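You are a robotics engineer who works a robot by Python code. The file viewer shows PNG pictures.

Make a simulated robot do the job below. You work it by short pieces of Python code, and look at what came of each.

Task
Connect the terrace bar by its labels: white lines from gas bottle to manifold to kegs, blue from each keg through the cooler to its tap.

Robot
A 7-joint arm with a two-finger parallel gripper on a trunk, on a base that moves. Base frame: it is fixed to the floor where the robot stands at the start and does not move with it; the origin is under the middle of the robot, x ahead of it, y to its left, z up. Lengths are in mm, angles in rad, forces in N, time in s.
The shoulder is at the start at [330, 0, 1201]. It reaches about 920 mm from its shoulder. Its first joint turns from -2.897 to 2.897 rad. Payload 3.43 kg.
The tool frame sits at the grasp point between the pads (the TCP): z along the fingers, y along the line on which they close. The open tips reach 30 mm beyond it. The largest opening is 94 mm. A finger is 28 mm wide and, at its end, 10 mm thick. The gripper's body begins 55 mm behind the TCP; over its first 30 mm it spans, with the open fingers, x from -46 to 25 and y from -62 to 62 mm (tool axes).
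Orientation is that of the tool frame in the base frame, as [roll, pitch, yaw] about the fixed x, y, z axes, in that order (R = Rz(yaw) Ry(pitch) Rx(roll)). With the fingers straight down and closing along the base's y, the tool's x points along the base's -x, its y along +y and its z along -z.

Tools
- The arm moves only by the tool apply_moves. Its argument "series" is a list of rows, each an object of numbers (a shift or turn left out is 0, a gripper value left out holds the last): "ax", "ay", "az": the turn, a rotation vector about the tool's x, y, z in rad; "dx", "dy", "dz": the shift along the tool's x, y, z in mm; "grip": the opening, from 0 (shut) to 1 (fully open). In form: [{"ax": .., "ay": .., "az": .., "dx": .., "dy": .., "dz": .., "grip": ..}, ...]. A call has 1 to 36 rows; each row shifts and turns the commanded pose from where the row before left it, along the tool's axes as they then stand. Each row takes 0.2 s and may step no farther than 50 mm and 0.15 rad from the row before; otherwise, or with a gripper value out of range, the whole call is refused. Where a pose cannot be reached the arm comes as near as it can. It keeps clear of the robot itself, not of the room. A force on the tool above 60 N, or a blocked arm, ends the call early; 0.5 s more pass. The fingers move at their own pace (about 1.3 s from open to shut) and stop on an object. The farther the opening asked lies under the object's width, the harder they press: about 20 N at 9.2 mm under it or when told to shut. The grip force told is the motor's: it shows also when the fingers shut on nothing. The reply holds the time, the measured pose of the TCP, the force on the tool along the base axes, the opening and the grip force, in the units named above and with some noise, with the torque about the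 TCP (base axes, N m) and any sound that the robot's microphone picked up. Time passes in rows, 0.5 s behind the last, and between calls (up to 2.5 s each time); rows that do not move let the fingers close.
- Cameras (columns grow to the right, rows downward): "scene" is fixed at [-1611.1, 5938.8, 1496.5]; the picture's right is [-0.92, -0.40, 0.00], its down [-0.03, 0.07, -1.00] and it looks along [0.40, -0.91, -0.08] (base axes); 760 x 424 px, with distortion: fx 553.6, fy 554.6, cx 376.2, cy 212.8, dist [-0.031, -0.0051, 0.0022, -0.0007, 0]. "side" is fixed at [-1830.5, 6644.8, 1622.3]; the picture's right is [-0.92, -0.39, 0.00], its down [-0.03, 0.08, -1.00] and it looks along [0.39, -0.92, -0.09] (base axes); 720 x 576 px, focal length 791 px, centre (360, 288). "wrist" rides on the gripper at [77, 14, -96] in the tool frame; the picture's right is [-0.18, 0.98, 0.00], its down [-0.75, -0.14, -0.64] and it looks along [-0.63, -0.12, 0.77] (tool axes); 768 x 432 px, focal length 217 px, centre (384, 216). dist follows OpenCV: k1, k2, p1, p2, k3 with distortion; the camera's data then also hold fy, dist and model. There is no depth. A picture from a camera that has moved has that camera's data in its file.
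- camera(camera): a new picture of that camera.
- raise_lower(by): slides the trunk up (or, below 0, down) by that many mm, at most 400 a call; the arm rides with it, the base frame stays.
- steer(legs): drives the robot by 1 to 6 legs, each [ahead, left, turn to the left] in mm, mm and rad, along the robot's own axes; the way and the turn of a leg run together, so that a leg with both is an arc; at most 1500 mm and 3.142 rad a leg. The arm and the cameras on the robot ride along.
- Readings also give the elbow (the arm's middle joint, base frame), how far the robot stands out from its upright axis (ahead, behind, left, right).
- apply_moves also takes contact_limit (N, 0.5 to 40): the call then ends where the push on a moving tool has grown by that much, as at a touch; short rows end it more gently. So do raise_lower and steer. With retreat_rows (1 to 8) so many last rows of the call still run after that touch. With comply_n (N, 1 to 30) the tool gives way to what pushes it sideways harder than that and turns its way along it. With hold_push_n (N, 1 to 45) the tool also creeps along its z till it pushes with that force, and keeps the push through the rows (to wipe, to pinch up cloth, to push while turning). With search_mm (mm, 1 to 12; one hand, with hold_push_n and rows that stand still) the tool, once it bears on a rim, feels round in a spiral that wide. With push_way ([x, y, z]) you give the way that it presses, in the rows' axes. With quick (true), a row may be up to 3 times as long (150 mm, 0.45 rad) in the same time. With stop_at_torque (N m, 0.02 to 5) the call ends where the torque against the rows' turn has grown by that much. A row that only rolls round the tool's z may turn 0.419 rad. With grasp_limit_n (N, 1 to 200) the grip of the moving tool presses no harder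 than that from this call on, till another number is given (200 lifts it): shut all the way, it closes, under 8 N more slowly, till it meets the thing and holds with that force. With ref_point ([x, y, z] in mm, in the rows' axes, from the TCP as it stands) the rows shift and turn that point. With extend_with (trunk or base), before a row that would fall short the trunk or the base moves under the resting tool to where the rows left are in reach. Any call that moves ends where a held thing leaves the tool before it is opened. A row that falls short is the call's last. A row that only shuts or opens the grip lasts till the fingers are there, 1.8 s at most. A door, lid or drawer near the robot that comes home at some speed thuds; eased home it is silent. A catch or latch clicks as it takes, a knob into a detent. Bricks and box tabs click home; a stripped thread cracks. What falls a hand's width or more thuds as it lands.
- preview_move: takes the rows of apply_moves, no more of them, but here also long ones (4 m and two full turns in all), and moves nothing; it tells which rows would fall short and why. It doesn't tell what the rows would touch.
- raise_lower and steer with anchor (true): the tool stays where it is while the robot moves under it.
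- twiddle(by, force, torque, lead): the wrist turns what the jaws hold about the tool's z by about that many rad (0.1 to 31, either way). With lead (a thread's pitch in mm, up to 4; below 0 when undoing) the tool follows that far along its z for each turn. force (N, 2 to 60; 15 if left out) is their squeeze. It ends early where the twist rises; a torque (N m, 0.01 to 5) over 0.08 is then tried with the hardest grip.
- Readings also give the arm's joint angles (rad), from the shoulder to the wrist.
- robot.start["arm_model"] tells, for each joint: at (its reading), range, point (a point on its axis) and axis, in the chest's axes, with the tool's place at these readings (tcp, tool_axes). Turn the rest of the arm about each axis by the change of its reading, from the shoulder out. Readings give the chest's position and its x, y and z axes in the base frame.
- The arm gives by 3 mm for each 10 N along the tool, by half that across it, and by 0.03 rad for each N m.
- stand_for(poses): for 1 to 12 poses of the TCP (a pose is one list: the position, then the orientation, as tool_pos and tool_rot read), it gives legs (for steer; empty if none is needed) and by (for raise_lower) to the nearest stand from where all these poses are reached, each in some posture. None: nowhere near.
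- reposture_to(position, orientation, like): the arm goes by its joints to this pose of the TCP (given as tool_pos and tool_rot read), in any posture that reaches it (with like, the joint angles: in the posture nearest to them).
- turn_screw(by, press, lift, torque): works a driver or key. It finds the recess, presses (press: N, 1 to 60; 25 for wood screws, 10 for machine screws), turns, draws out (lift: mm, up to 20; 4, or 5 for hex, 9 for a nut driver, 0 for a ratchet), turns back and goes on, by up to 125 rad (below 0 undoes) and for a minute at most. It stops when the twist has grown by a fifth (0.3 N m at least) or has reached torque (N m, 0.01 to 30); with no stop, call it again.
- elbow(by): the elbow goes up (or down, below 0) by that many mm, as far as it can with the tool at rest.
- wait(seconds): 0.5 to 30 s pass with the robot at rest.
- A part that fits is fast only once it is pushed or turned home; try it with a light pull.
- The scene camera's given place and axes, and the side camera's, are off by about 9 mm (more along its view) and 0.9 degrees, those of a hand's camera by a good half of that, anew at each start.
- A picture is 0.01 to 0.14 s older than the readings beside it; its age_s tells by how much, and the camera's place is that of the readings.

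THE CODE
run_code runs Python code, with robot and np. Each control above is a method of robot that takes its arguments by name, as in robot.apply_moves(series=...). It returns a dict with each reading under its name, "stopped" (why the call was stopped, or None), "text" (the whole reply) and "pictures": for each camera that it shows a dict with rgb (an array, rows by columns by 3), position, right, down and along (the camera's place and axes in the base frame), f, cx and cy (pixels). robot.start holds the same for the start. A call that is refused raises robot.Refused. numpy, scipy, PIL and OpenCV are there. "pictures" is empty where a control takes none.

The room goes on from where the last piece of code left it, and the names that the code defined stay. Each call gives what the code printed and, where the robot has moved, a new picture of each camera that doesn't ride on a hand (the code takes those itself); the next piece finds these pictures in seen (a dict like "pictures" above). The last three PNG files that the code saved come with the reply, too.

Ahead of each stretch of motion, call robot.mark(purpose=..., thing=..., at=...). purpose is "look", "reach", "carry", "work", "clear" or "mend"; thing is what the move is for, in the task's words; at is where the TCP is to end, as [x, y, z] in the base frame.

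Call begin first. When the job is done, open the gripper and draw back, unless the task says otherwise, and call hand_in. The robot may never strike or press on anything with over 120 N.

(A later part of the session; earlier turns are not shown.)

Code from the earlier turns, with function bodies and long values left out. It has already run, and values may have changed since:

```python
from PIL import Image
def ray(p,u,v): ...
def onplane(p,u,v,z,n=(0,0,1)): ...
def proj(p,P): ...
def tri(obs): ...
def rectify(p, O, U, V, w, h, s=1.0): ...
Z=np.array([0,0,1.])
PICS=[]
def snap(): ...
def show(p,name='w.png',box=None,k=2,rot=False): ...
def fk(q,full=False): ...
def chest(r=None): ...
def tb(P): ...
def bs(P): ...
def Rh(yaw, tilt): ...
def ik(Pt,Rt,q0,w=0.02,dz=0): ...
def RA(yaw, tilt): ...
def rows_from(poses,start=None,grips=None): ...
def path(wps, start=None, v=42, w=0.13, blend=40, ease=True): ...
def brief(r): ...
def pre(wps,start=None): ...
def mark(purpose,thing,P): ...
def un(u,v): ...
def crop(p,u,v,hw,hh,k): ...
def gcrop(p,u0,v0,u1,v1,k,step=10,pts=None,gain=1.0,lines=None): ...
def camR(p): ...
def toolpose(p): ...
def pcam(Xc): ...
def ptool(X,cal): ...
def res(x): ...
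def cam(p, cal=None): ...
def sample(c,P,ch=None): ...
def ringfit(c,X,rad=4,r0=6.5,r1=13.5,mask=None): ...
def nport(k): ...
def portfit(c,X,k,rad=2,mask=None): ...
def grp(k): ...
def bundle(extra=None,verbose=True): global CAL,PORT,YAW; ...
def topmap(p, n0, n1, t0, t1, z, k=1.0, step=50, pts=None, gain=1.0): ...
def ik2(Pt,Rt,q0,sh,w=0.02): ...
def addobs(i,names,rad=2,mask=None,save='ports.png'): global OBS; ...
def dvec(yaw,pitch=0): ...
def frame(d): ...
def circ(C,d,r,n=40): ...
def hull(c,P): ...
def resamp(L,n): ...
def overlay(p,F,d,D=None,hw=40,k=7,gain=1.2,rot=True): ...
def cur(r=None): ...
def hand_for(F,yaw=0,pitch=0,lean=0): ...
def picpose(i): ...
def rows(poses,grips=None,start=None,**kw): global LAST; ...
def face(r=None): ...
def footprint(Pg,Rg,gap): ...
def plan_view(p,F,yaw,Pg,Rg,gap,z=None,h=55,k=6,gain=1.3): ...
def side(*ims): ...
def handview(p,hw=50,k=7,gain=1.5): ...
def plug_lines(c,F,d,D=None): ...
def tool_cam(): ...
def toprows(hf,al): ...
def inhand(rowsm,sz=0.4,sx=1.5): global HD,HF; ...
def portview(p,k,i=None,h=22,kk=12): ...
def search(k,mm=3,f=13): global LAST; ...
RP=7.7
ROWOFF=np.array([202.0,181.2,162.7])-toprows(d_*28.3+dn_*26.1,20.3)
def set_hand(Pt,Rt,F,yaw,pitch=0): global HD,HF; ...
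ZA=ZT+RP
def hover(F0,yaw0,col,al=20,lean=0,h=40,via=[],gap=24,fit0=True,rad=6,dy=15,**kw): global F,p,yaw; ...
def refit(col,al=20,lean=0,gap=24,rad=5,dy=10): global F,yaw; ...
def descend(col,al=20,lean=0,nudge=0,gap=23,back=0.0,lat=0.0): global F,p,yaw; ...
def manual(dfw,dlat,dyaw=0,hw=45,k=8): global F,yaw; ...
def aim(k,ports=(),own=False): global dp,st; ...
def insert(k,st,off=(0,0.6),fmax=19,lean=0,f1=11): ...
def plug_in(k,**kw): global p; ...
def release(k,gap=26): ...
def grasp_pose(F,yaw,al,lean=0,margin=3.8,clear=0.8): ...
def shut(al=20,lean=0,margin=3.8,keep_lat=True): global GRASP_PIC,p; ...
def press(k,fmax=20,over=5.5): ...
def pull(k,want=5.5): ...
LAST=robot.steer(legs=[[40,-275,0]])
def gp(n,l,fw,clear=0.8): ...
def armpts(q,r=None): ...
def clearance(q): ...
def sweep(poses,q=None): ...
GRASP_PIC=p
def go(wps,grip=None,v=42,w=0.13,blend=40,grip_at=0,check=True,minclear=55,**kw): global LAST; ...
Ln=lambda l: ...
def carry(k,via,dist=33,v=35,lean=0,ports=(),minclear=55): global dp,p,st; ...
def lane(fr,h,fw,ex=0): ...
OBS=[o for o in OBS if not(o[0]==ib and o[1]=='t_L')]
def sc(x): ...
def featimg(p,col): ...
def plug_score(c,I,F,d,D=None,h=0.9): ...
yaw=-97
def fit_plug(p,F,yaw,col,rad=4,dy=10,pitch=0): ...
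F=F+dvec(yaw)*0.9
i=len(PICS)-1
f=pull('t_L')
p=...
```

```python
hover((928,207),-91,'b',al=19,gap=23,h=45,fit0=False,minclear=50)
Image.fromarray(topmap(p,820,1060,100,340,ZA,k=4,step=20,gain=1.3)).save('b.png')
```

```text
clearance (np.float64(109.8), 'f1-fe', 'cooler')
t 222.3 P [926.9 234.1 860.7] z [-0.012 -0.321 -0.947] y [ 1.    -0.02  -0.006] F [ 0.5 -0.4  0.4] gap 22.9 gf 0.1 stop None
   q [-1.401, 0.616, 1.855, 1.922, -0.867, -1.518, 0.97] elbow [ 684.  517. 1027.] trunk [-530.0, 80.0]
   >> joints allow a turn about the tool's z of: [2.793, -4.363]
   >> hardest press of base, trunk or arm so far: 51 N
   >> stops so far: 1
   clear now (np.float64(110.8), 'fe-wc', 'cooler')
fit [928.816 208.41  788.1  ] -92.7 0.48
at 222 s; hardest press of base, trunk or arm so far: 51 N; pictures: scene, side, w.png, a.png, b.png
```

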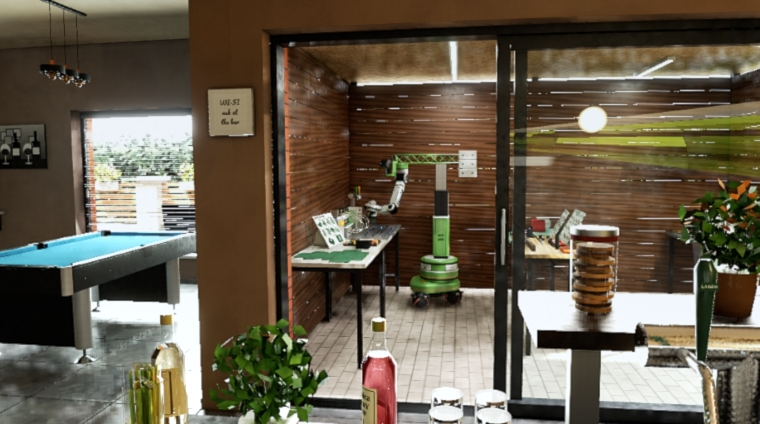

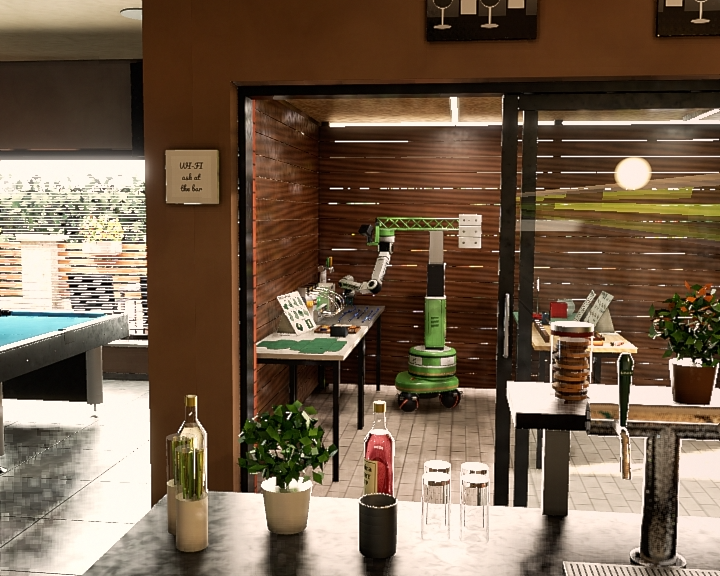

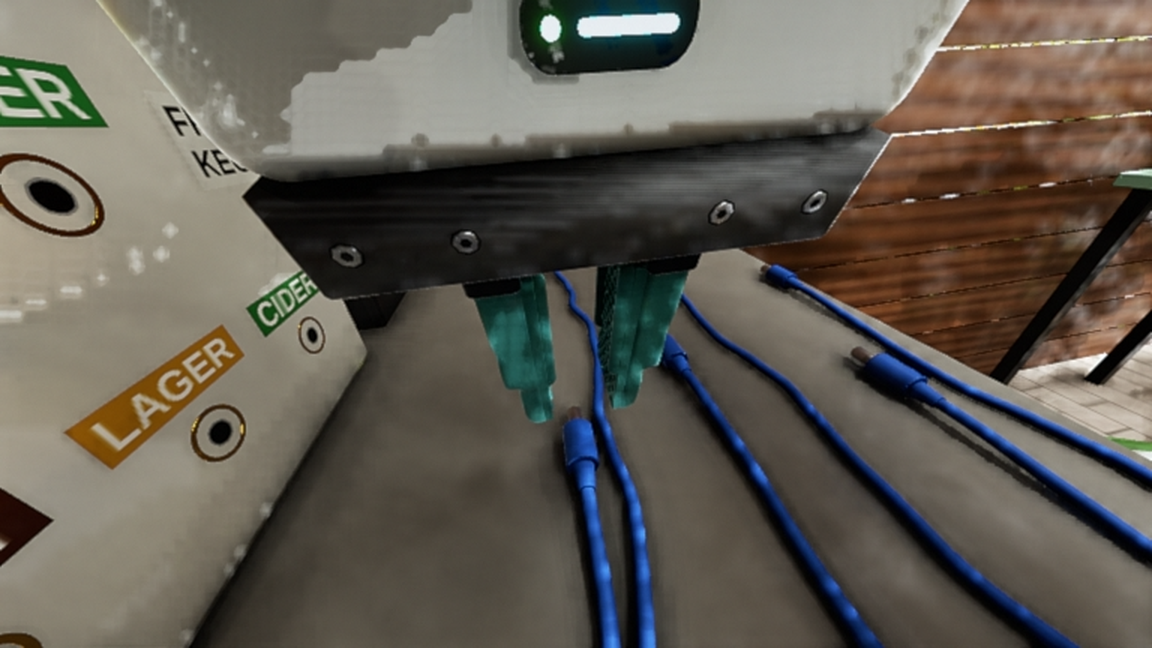

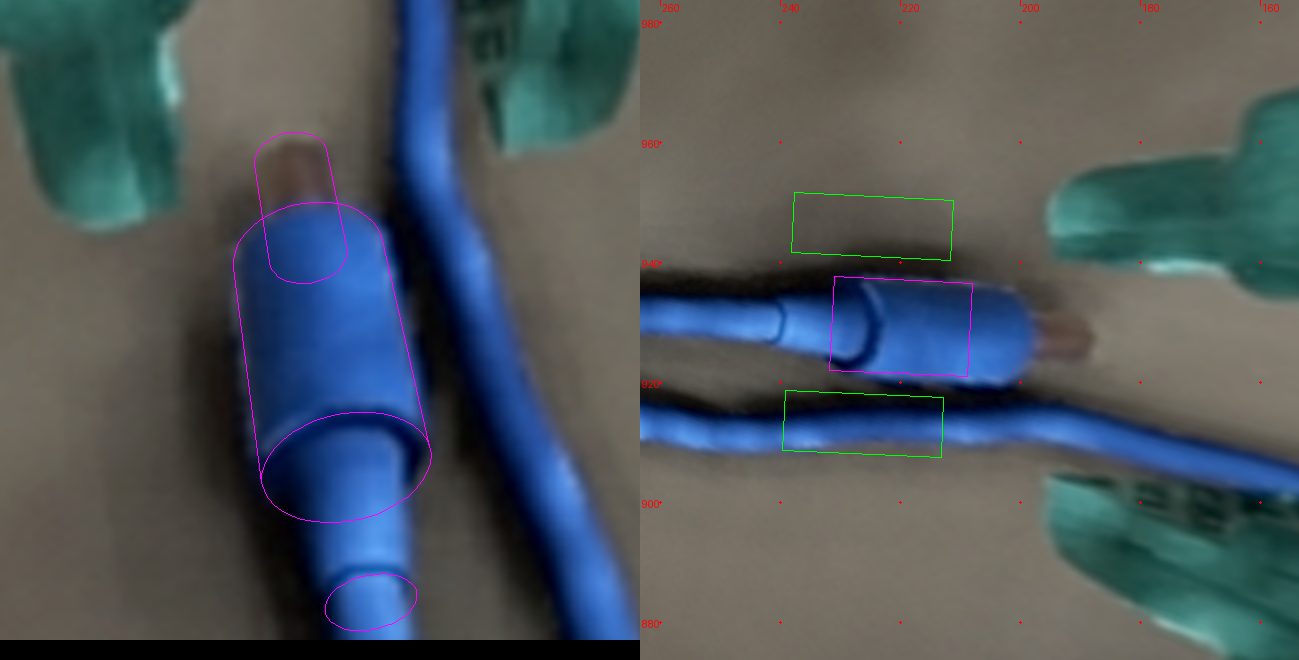

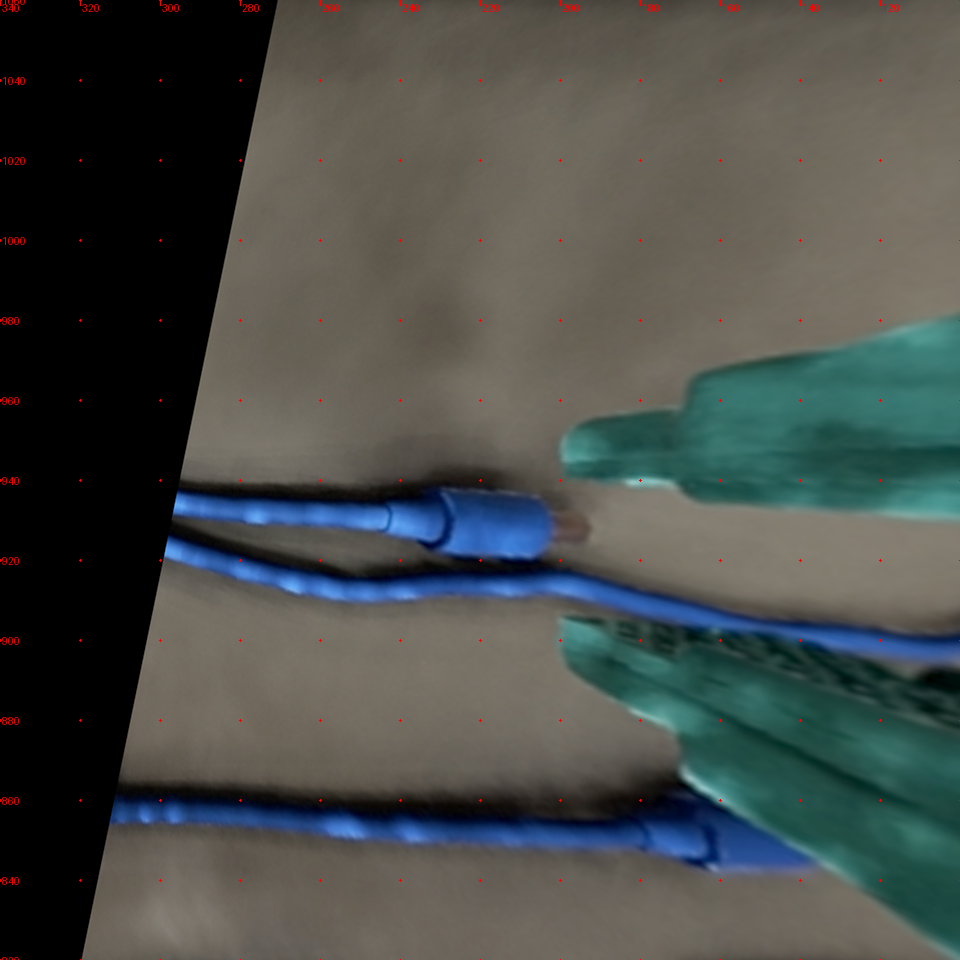

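```python
def nudge_down(col,al=20,nudge=9,gap=23,fwd=4,hz=6.0,back=1.0,over=2.5):
    global F,yaw,p
    st=toolpose(p);d,e,_=frame(dvec(yaw));sg=np.sign(nudge);n1=nudge+over*sg
    P1,R1=grasp_pose(F,yaw,12,0);P1=P1+d*fwd
    ps=[(P1+Z*h+e*s,R1) for h,s in [(26,0),(15,0),(8.5,0),(hz,.1*n1),(hz,.4*n1),(hz,.7*n1),(hz,n1),(hz,n1)]]
    for h,u in [(hz,.25),(3.5,.6),(1.5,1),(0,1)]:
        P2,R2=grasp_pose(F,yaw,12+(al-12)*u,0);ps.append((P2+Z*h+e*nudge+d*(fwd*(1-u)-back*u),R2))
    rows(ps,start=st,contact_limit=4.5)
    p=snap();F0_=F.copy()
    F,yaw,q_=fit_plug(p,F+e*(n1-sg*(gap/2-RP)),yaw,col,rad=4,dy=15)
    Pt,Rt=toolpose(p);print('fit',F,round(yaw,1),round(q_,2),'moved',np.round([(F-F0_)@d,(F-F0_)@e],1),'FN',round((F-Pt)@d,1),'FZ',round(Pt[2]-F[2],1),'lat',round((F-Pt)@e,1))
    Image.fromarray(overlay(p,F,dvec(yaw),None,45,8,1.4)).save('b.png')
print(frame(dvec(yaw)))
nudge_down('b',al=20,nudge=9)
```

```text
(array([-0.047, -0.999,  0.   ]), array([ 0.999, -0.047,  0.   ]), array([0., 0., 1.]))
t 226.0 P [937.7 237.8 814. ] z [-0.014 -0.345 -0.939] y [ 0.999 -0.043  0.001] F [-0.1 -0.3 -0.1] gap 22.9 gf 0.1 stop None
   q [-1.408, 0.597, 1.888, 1.77, -0.874, -1.396, 1.098] elbow [ 679.  513. 1020.] trunk [-530.0, 80.0]
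   >> joints allow a turn about the tool's z of: [2.443, -4.538]
   >> hardest press of base, trunk or arm so far: 51 N
   >> stops so far: 1
fit [938.593 210.65  788.1  ] -87.2 0.32 moved [-2.7  9.7] FN 28.2 FZ 25.9 lat 1.4
at 226 s; hardest press of base, trunk or arm so far: 51 N; pictures: scene, side, b.png
```

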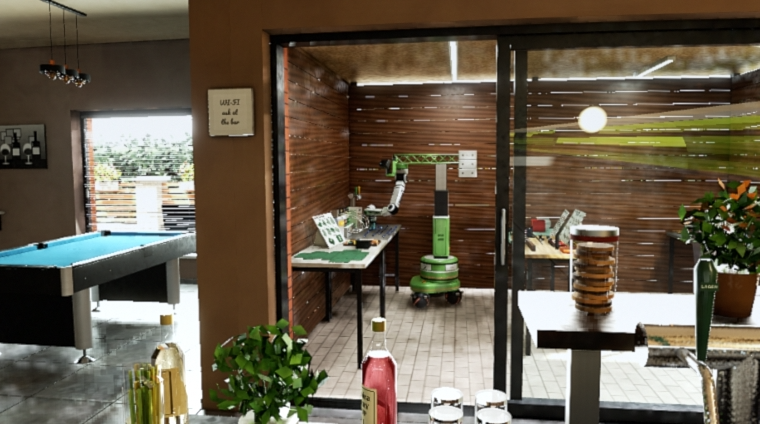

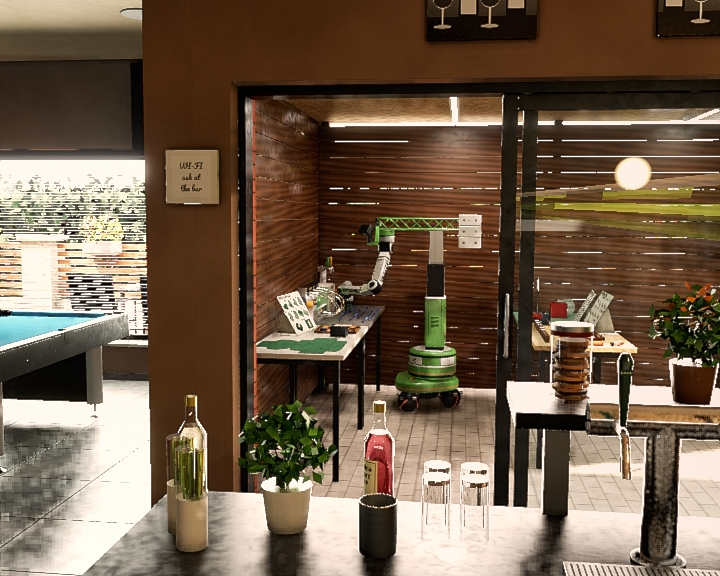

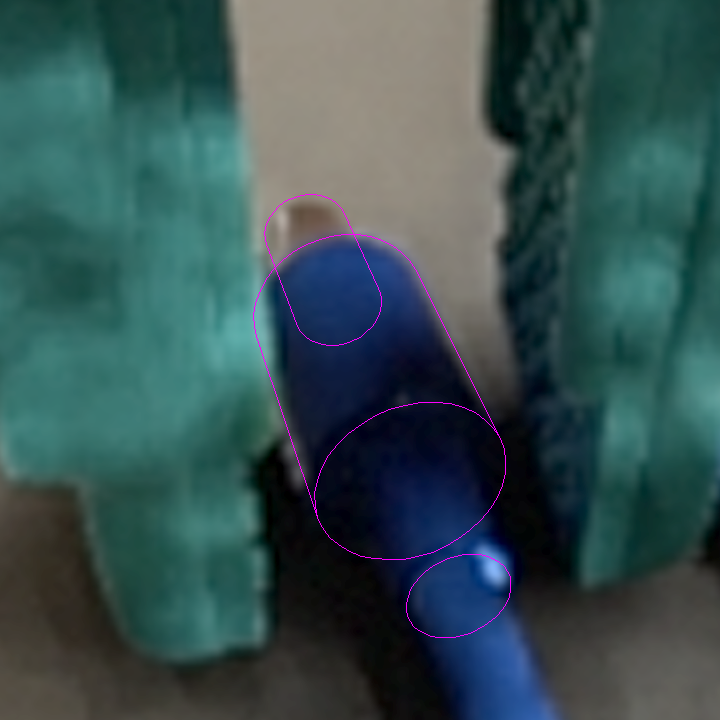

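```python
shut(al=20,margin=4.5)
```

```text
shift [ 0. -0.  0.]
t 226.7 P [937.8 238.  813.7] z [-0.014 -0.345 -0.939] y [ 0.999 -0.043  0.001] F [0.  0.1 0.6] gap 15.0 gf 20.0 stop None
   q [-1.408, 0.597, 1.888, 1.77, -0.874, -1.396, 1.1] elbow [ 679.  513. 1020.] trunk [-530.0, 80.0]
   >> mean force: [-0.29, 0.02, 0.22]
   >> joints allow a turn about the tool's z of: [2.443, -4.538]
   >> hardest press of base, trunk or arm so far: 51 N
   >> stops so far: 1
hand [-17.65   -0.3    33.951] alpha 20.0 FN 28.2 margin 4.8 FZ 25.9
model rows [202.345 181.371 162.782]
at 227 s; hardest press of base, trunk or arm so far: 51 N; pictures: scene, side, a.png
```

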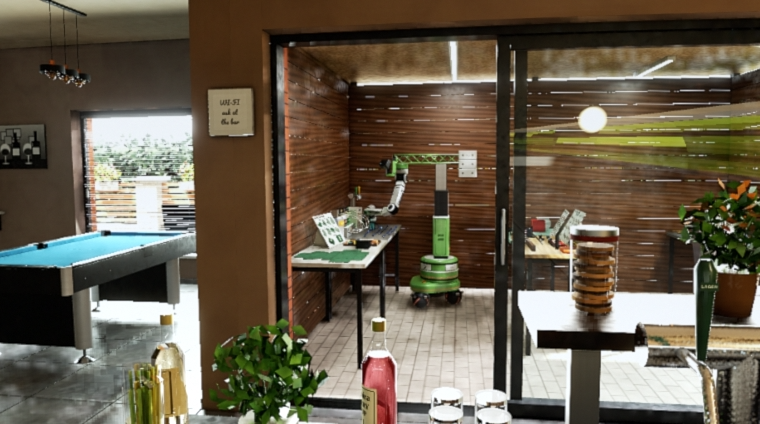

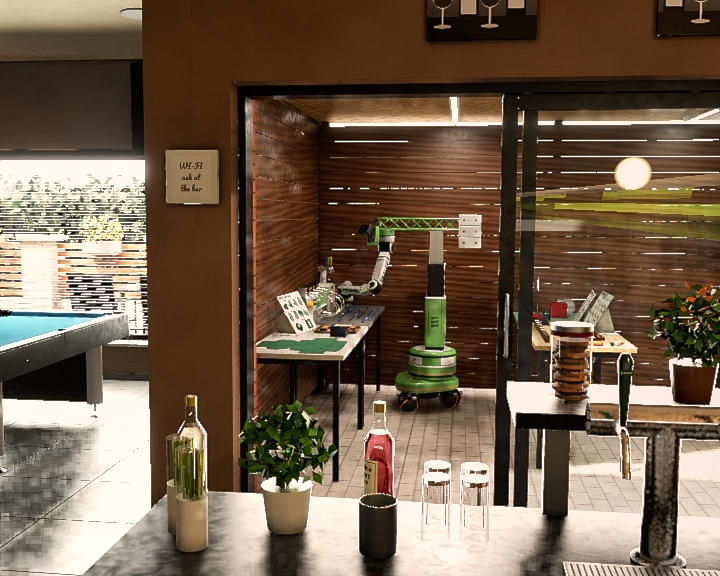

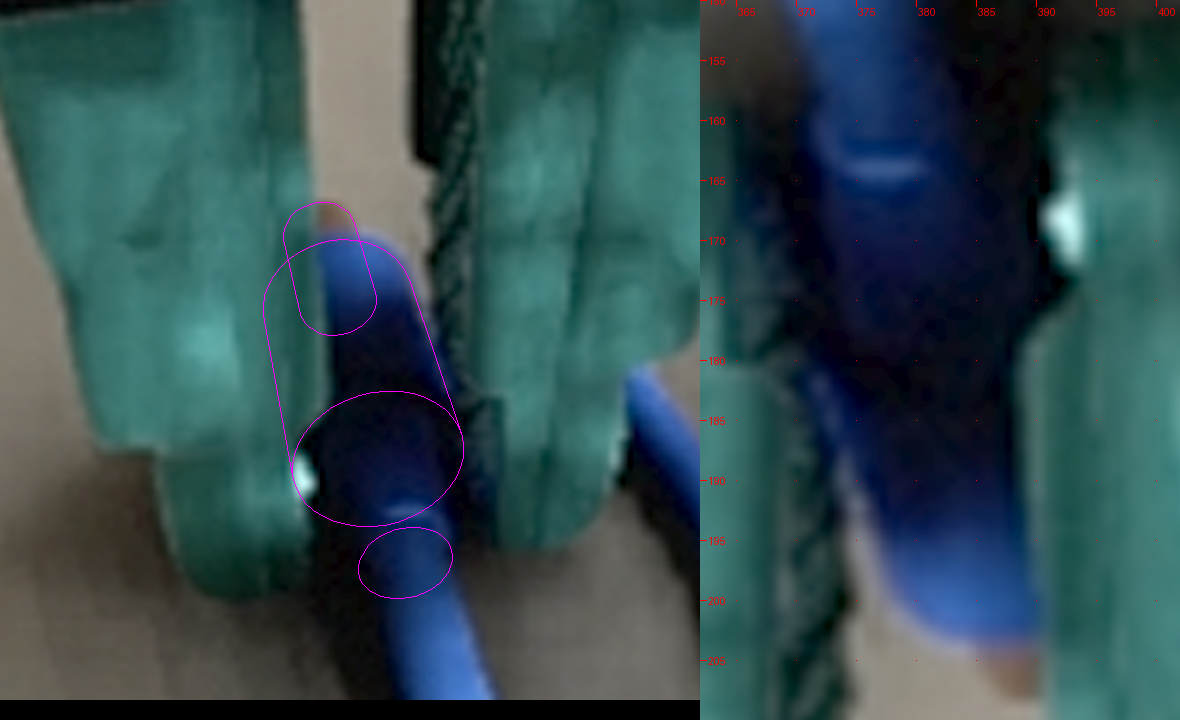

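```python
inhand([203.5,np.nan,163.0],sz=0.7);HF[1]=0.1
via=[hand_for([948,175,828],yaw=-90),hand_for([972,40,838],yaw=-55),hand_for([1005,-62,835],yaw=-10)]
carry('t_S',via,ports=['t_C'],minclear=50)
```

```text
fwd,up,nose down [ 1.019  0.384 -1.656] res [-0.095  0.     0.013]
alpha 18.3 FN 28.5 margin 5.7
home clearance (np.float64(103.2), 'fe-wc', 'taps')
clearance (np.float64(93.0), 'f1-fe', 'cooler')
t 230.6 P [1014.2  -83.8  859. ] z [ 0.315 -0.001 -0.949] y [ 0.002  1.    -0.001] F [ 0.9 -0.1  0.7] gap 15.0 gf 20.0 stop None
   q [0.29, 0.606, 0.778, 1.309, -0.141, -1.588, -1.03] elbow [ 827.  229. 1046.] trunk [-530.0, 80.0]
   >> joints allow a turn about the tool's z of: [4.538, -2.269]
   >> hardest press of base, trunk or arm so far: 51 N
   >> stops so far: 1
   clear now (np.float64(103.8), 'f1-fe', 'taps')
t_C [ 0.65 -0.31] 540 
t_S [1073.689  -81.197  830.151] face-port [-30.312  -0.063   1.428] dir [ 1.    -0.002 -0.002] dp [ 0.151 -0.224  0.089  0.    -0.     0.   ]
model rows [203.402 181.772 163.009]
at 231 s; hardest press of base, trunk or arm so far: 51 N; pictures: scene, side, w.png, a.png
```

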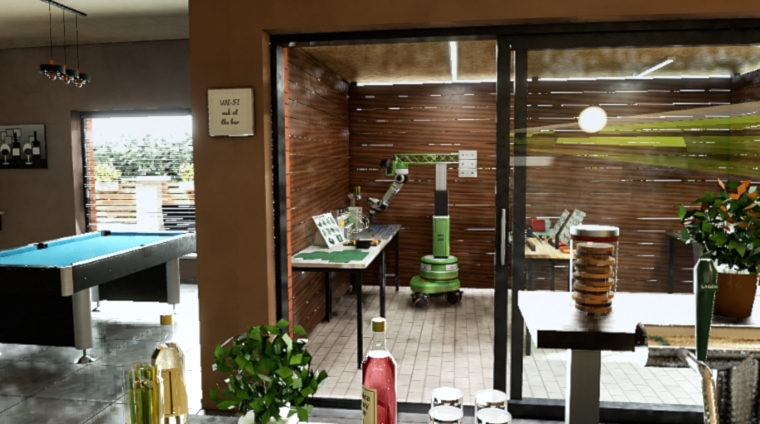

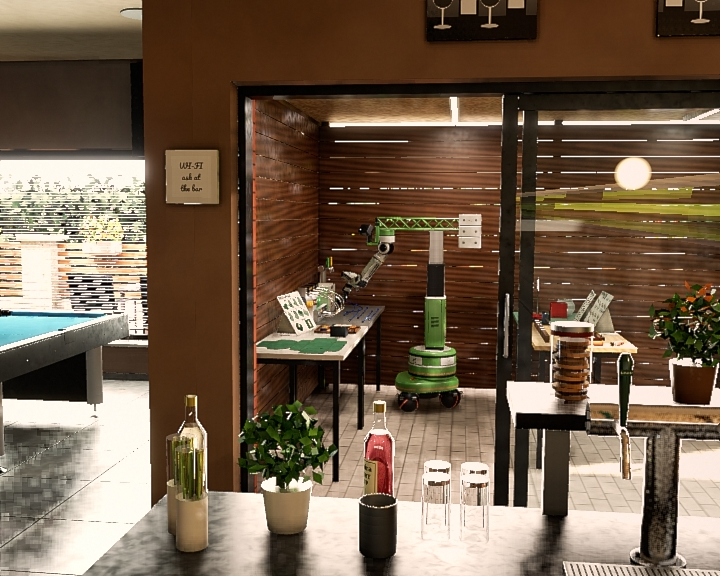

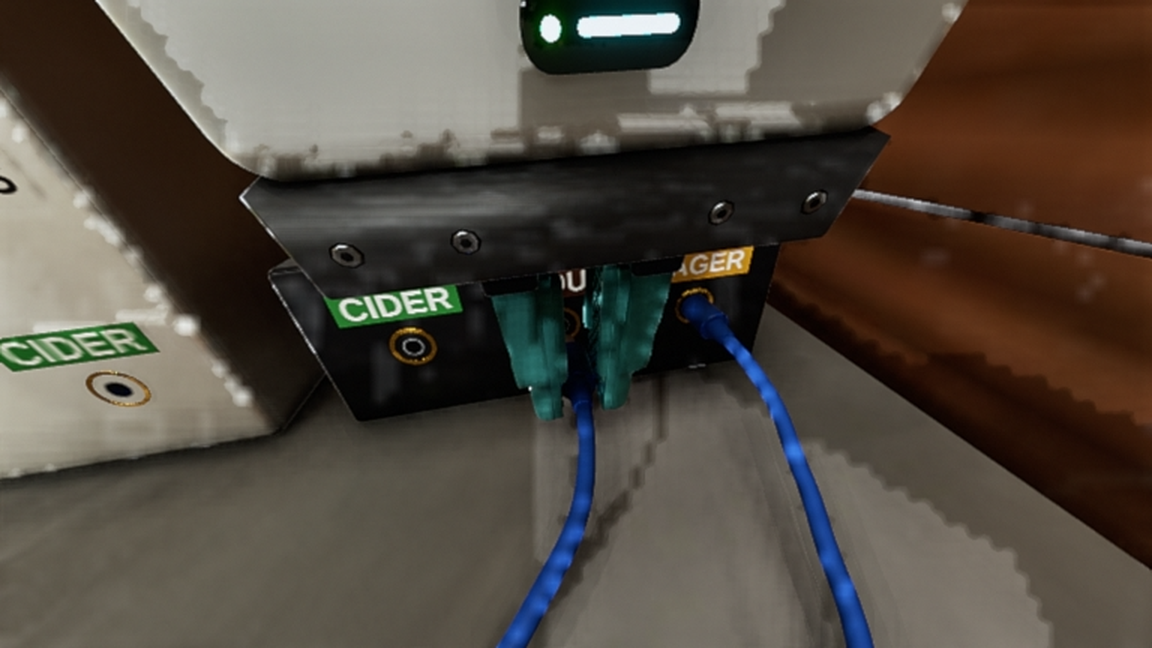

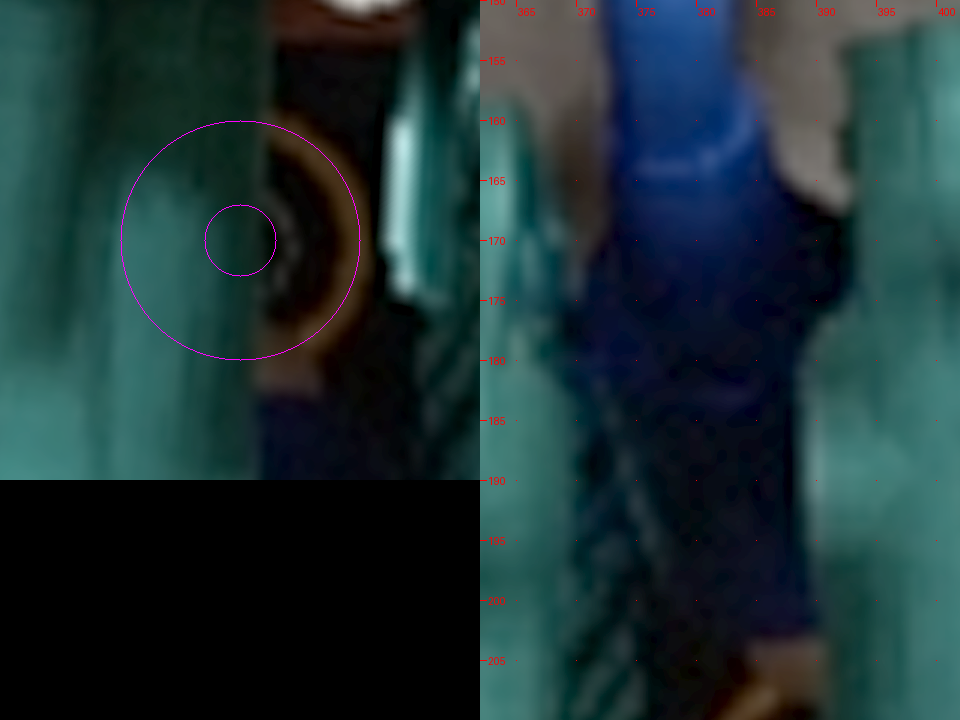

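```python
inhand([203.1,182.0,163.0],sz=0.7);HF[1]=0.1
def pull(k,want=5.0):
    P,R=cur();f=tb(LAST['ft_force'])[0];s=(want-f)/2.3
    r=rows([(P-[s*.6,0,0],R)]+[(P-[s,0,0],R)]*3)
    f=tb(r['mean force'])[0] if 'mean force' in r else tb(r['ft_force'])[0];print('pull',round(f,1),'face',np.round(face()-PORT[k],1));return f
print(LAST.keys())
plug_in('t_S',off=(0.4,0.5))
```

```text
fwd,up,nose down [-0.354 -0.023  0.653] res [ 0.064 -0.185  0.13 ]
alpha 19.0 FN 28.4 margin 5.4
dict_keys(['stopped', 'text', 'clock', 'tool_pos', 'tool_rot', 'ft_force', 'torque', 'finger_gap', 'gripper_force', 'joint angles', 'elbow', "joints allow a turn about the tool's z of", 'trunk travel left (down, up)', 'robot x, y, heading', 'stands out', 'chest position', 'chest axes', 'hardest press of base, trunk or arm so far', 'stops so far', 'pictures'])
t 233.9 P [1037.9  -81.8  856.5] z [ 0.326 -0.002 -0.945] y [ 0.002  1.    -0.002] F [-5.7  0.7  3. ] gap 15.0 gf 19.4 stop None
   q [0.295, 0.639, 0.756, 1.234, -0.148, -1.536, -0.998] elbow [ 835.  226. 1055.] trunk [-530.0, 80.0]
   >> joints allow a turn about the tool's z of: [4.538, -2.269]
   >> hardest press of base, trunk or arm so far: 51 N
   >> stops so far: 1
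stage 1: face [-7.4 -0.6  0.3]
t 236.0 P [1045.2  -82.5  856.5] z [ 0.314 -0.002 -0.95 ] y [ 0.005  1.    -0.001] F [-13.6   0.4   1.1] gap 15.0 gf 19.9 stop None
   q [0.302, 0.654, 0.742, 1.201, -0.162, -1.525, -0.983] elbow [ 840.  223. 1059.] trunk [-530.0, 80.0]
   >> joints allow a turn about the tool's z of: [4.538, -2.269]
   >> heard: snap
   >> hardest press of base, trunk or arm so far: 51 N
   >> stops so far: 1
stage 2: face [-0.4 -1.4 -0. ]
t 236.9 P [1044.8  -82.3  856. ] z [ 0.327 -0.007 -0.945] y [ 0.005  1.    -0.006] F [ 3.4 -3.3 -2.8] gap 15.0 gf 19.8 stop None
   q [0.298, 0.646, 0.745, 1.218, -0.15, -1.522, -0.988] elbow [ 839.  226. 1054.] trunk [-530.0, 80.0]
   >> mean force: [3.38, -1.96, -2.77]
   >> joints allow a turn about the tool's z of: [4.538, -2.269]
   >> hardest press of base, trunk or arm so far: 51 N
   >> stops so far: 1
pull 2.7 face [-0.4 -1.3 -0.1]
OK [ 0.296  0.075 -0.552]
at 237 s; hardest press of base, trunk or arm so far: 51 N; pictures: scene, side, b.png
```

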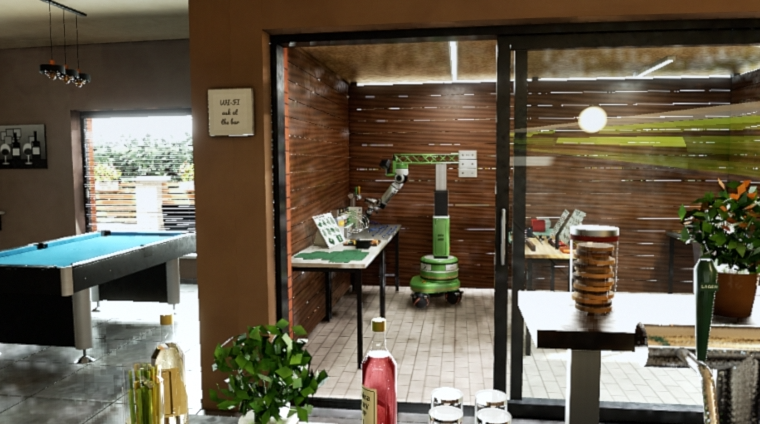

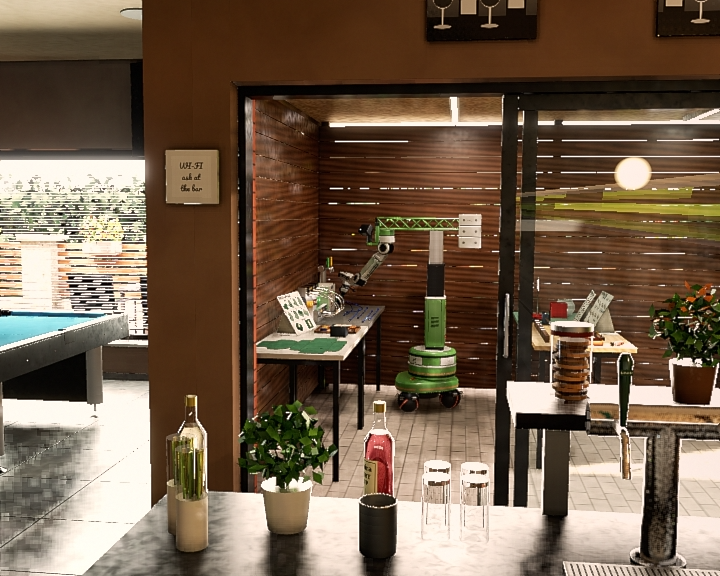

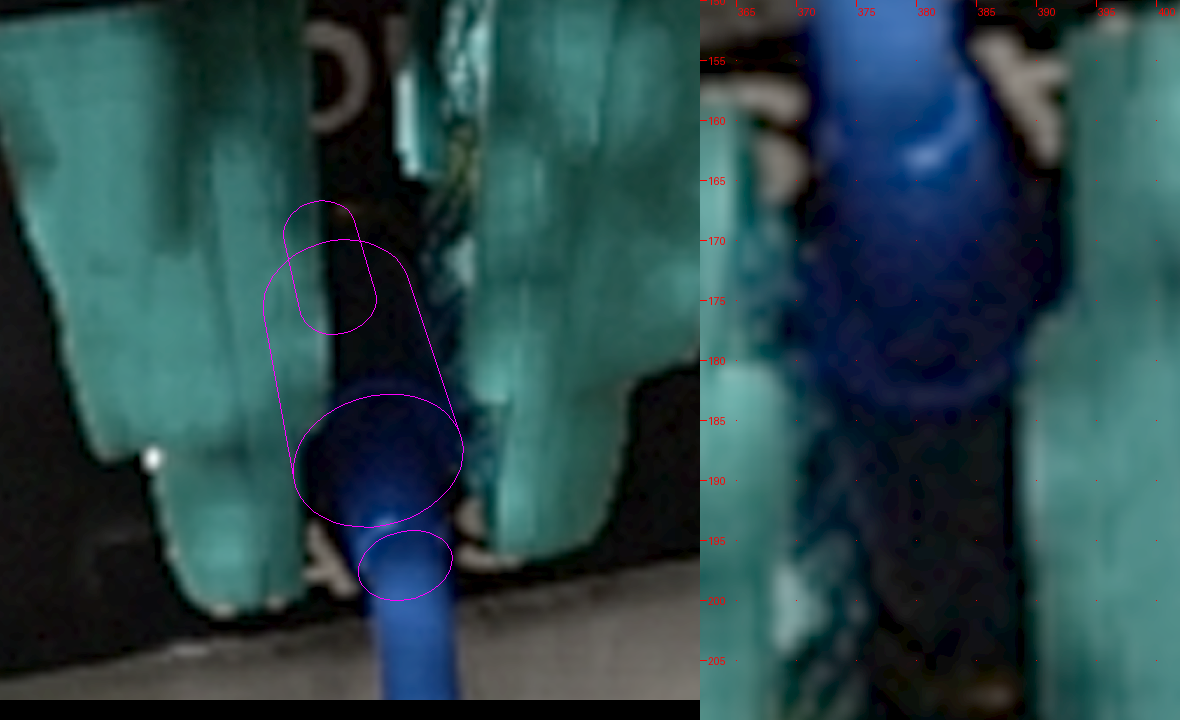

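```python
def pull(k,want=6.5):
    P,R=cur();f=tb(LAST['ft_force'])[0];s=(want-f)/2.25
    r=rows([(P-[s*.6,0,0],R)]+[(P-[s,0,0],R)]*3)
    f=tb(r['mean force'])[0] if 'mean force' in r else tb(r['ft_force'])[0];print('pull',round(f,1),'face',np.round(face()-PORT[k],1));return f
release('t_S');P,R=cur()
Pg,Rg=grasp_pose(np.array([851,147,ZA]),-91,20,0)
mark('reach','third blue line plug',Pg)
hover((851,147),-91,'b',al=20,gap=23,h=45,fit0=False,minclear=50,via=[(P+[-15,0,55],R),(np.array([920,60,915]),RA(-55,20))])
Image.fromarray(topmap(p,700,1100,-150,300,ZA,k=2.4,step=50,gain=1.3)).save('b.png')
```

```text
t 237.8 P [1045.1  -80.8  856.3] z [ 0.327 -0.004 -0.945] y [-0.004  1.    -0.005] F [-0.2 -0.9  0.9] gap 25.7 gf 0.0 stop None
   q [0.297, 0.644, 0.745, 1.22, -0.147, -1.525, -0.993] elbow [ 836.  229. 1057.] trunk [-530.0, 80.0]
   >> joints allow a turn about the tool's z of: [4.538, -2.269]
   >> hardest press of base, trunk or arm so far: 51 N
   >> stops so far: 1
clearance (np.float64(78.4), 'f1-fe', 'taps')
t 241.3 P [853.2 175.4 858.4] z [-0.005 -0.343 -0.939] y [ 1.    -0.018  0.001] F [-0.3  0.4  0.5] gap 22.8 gf 0.1 stop None
   q [-1.3, 0.74, 2.098, 2.08, -0.82, -1.346, 0.613] elbow [ 708.  543. 1048.] trunk [-530.0, 80.0]
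   >> joints allow a turn about the tool's z of: [3.84, -4.189]
   >> hardest press of base, trunk or arm so far: 51 N
   >> stops so far: 1
   clear now (np.float64(169.7), 'f1-fe', 'cooler')
fit [851.03  148.504 788.1  ] -89.2 0.37
at 241 s; hardest press of base, trunk or arm so far: 51 N; pictures: scene, side, w.png, a.png, b.png
```

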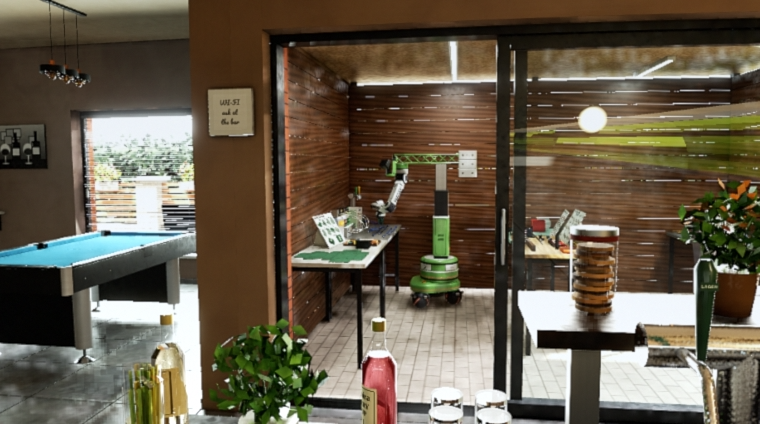

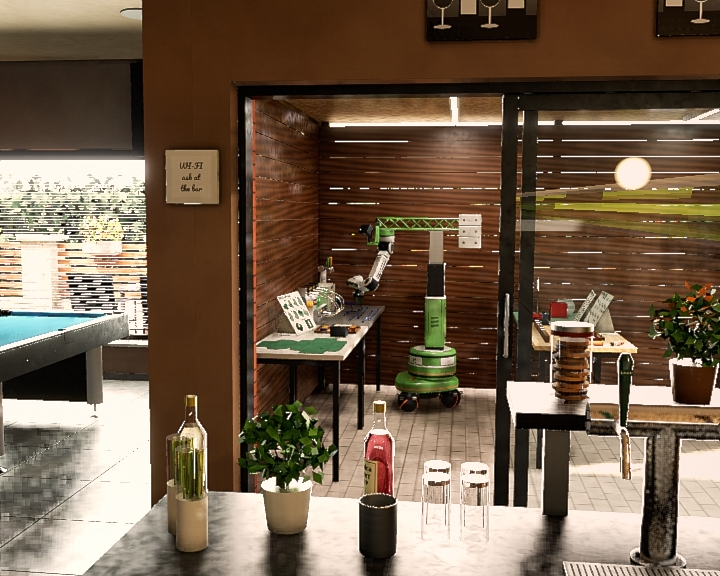

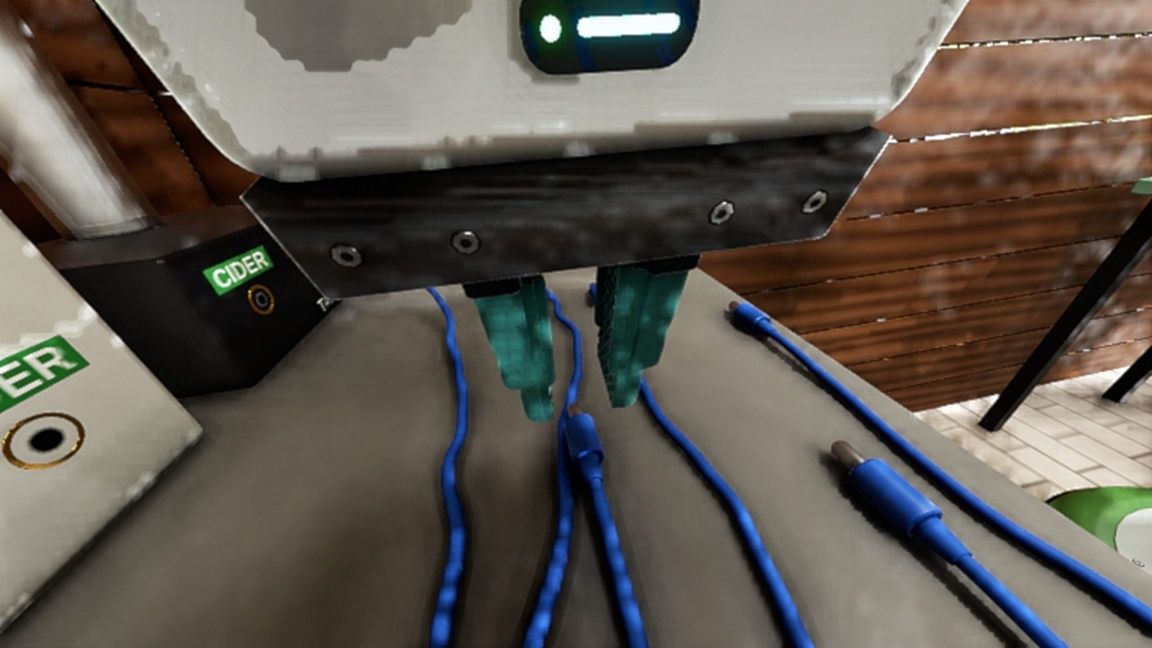

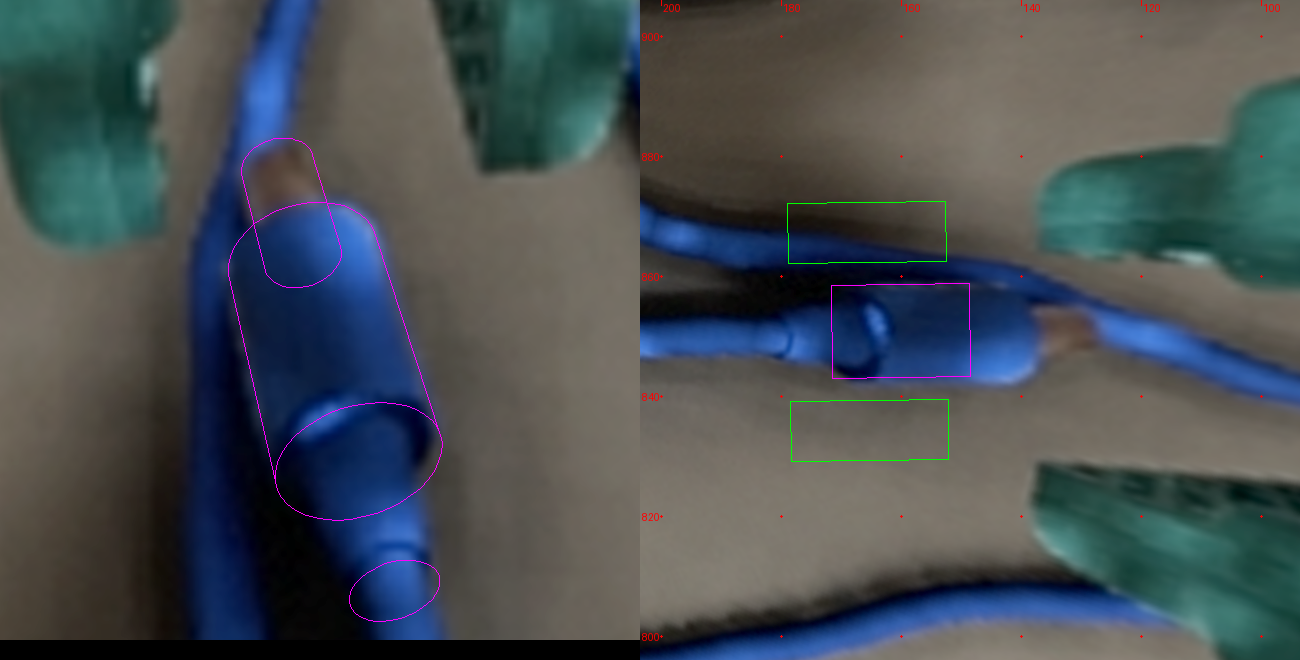

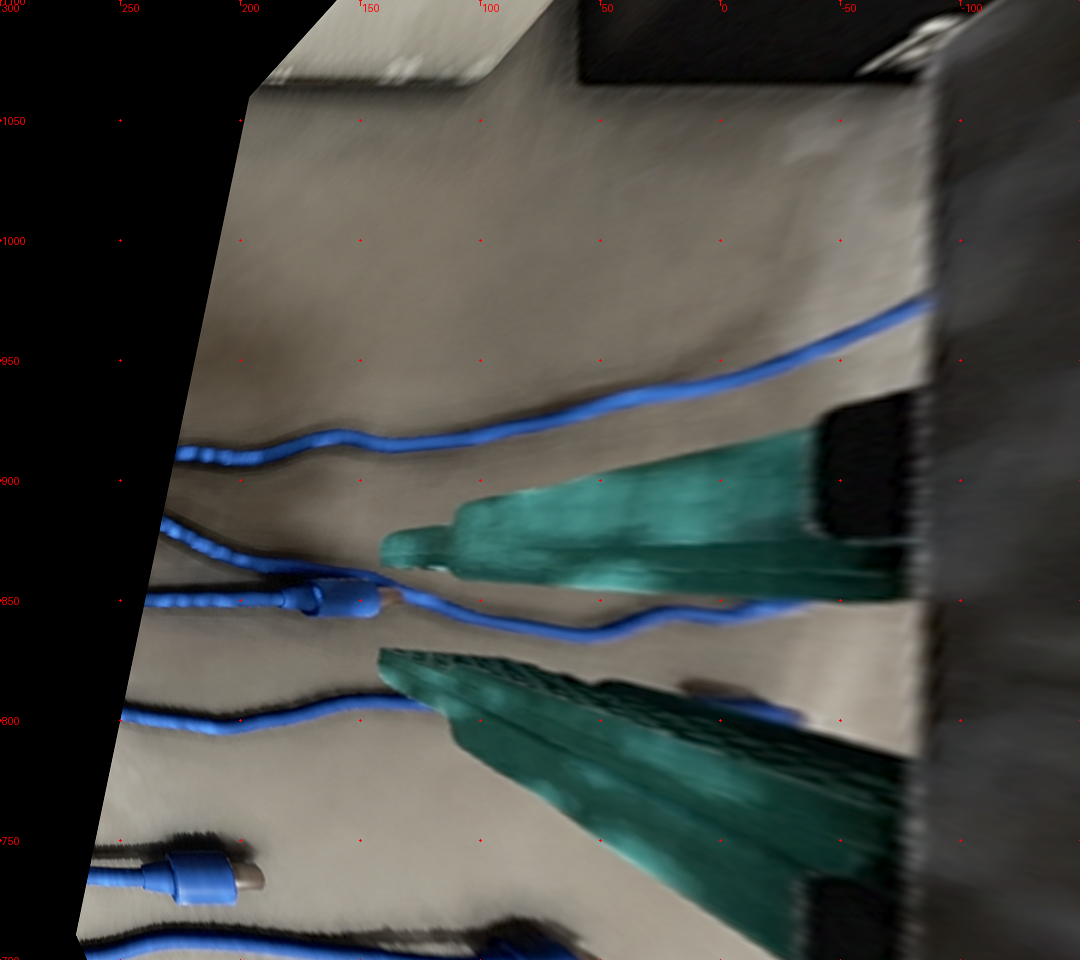

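```python
nudge_down('b',al=20,nudge=-13,over=2.0)
```

```text
t 245.0 P [836.7 174.9 815.2] z [ 0.006 -0.343 -0.939] y [1.    0.012 0.002] F [-0.8 -0.3 -1.2] gap 22.8 gf 0.1 stop None
   q [-1.337, 0.745, 2.224, 2.011, -0.763, -1.211, 0.592] elbow [ 698.  547. 1048.] trunk [-530.0, 80.0]
   >> joints allow a turn about the tool's z of: [3.84, -4.014]
   >> hardest press of base, trunk or arm so far: 51 N
   >> stops so far: 1
fit [837.765 146.196 788.1  ] -94.4 0.26 moved [  2.1 -13.3] FN 28.7 FZ 28.0 lat 0.6
at 245 s; hardest press of base, trunk or arm so far: 51 N; pictures: scene, side, b.png
```

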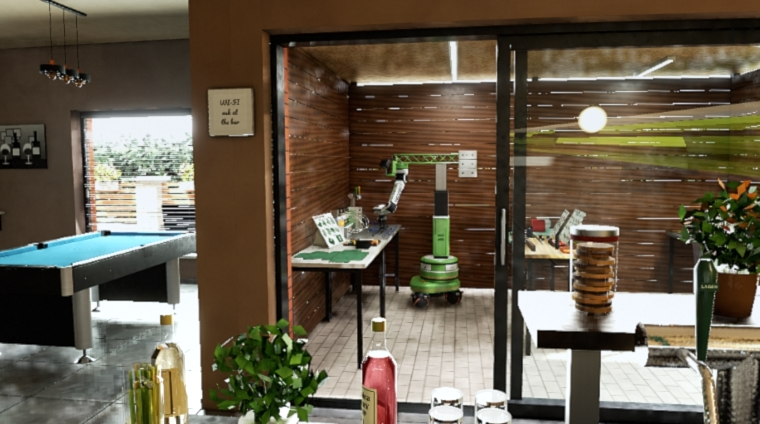

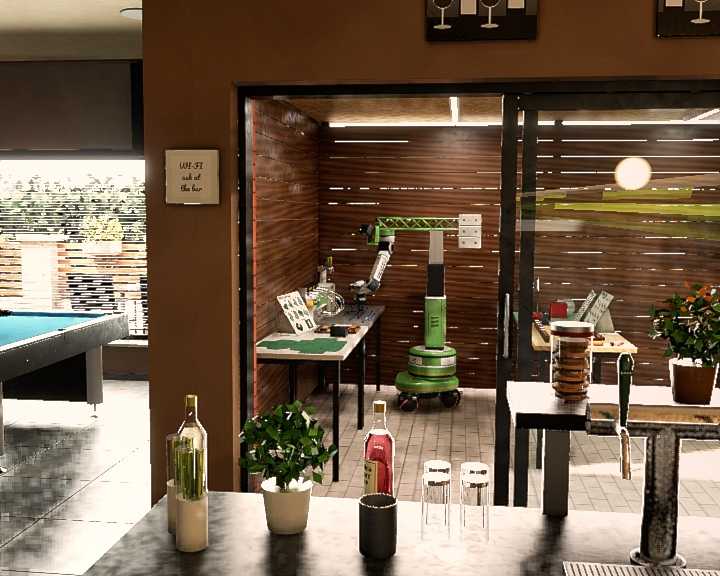

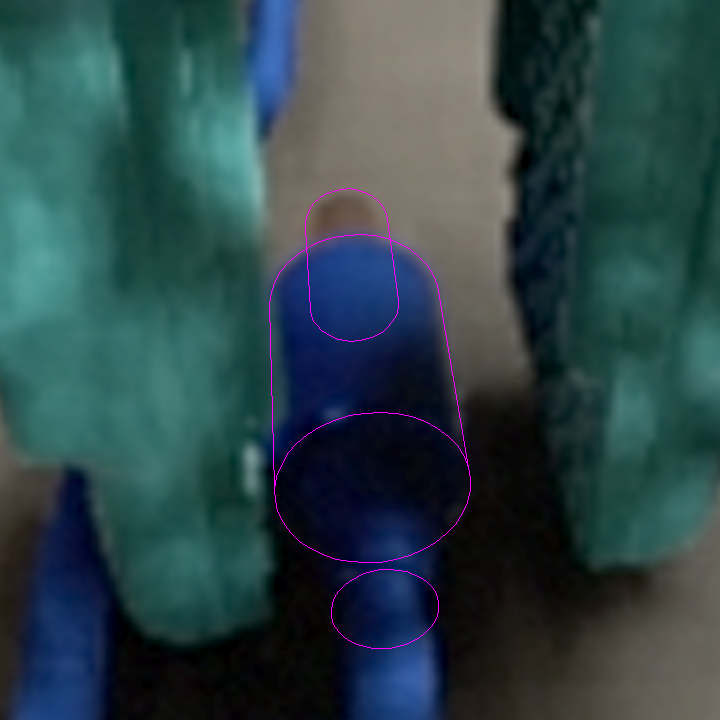

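```python
def shut(al=20,lean=0,margin=4.4,keep_lat=True):
    global p,GRASP_PIC
    Pt,Rt=toolpose(p);Pg,Rg=grasp_pose(F,yaw,al,lean,margin=margin);d,e,_=frame(dvec(yaw))
    mv=d*((Pg-Pt)@d)
    if not keep_lat: mv=mv+e*((Pg-Pt)@e)
    if Pg[2]-Pt[2]<-0.8: mv=mv+Z*(Pg[2]-Pt[2]+0.3)
    if np.linalg.norm(mv)<0.8: mv=mv*0
    print('shift',mv)
    if mv.any(): rows([(Pt+mv,Rt),(Pt+mv,Rt)],grips=[None,0.0],start=(Pt,Rt))
    else: rows([(Pt,Rt)],grips=[0.0],start=(Pt,Rt))
    dd=np.cross(Rt[:,1],Z);set_hand(Pt+mv,Rt,F,np.degrees(np.arctan2(dd[1],dd[0])));HF[1]=0.1
    p=snap();GRASP_PIC=p
    Image.fromarray(side(handview(p),gcrop(p,362,150,402,210,12,5,gain=2.0))).save('a.png')
    print('model rows',toprows(HF,np.degrees(np.arctan2(HD[2],-HD[0])))+ROWOFF)
shut(al=20,margin=4.6)
```

```text
shift [-0.042 -0.548 -1.644]
t 245.9 P [837.9 175.8 814.6] z [ 0.006 -0.344 -0.939] y [1.    0.012 0.002] F [-0.5  0.4  0.8] gap 14.6 gf 20.3 stop None
   q [-1.337, 0.745, 2.225, 2.005, -0.763, -1.208, 0.593] elbow [ 698.  547. 1048.] trunk [-530.0, 80.0]
   >> joints allow a turn about the tool's z of: [3.84, -4.014]
   >> hardest press of base, trunk or arm so far: 51 N
   >> stops so far: 1
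hand [-17.424  -0.3    34.451] alpha 20.1 FN 28.2 margin 4.7 FZ 26.4
model rows [201.669 180.677 162.092]
at 246 s; hardest press of base, trunk or arm so far: 51 N; pictures: scene, side, a.png
```

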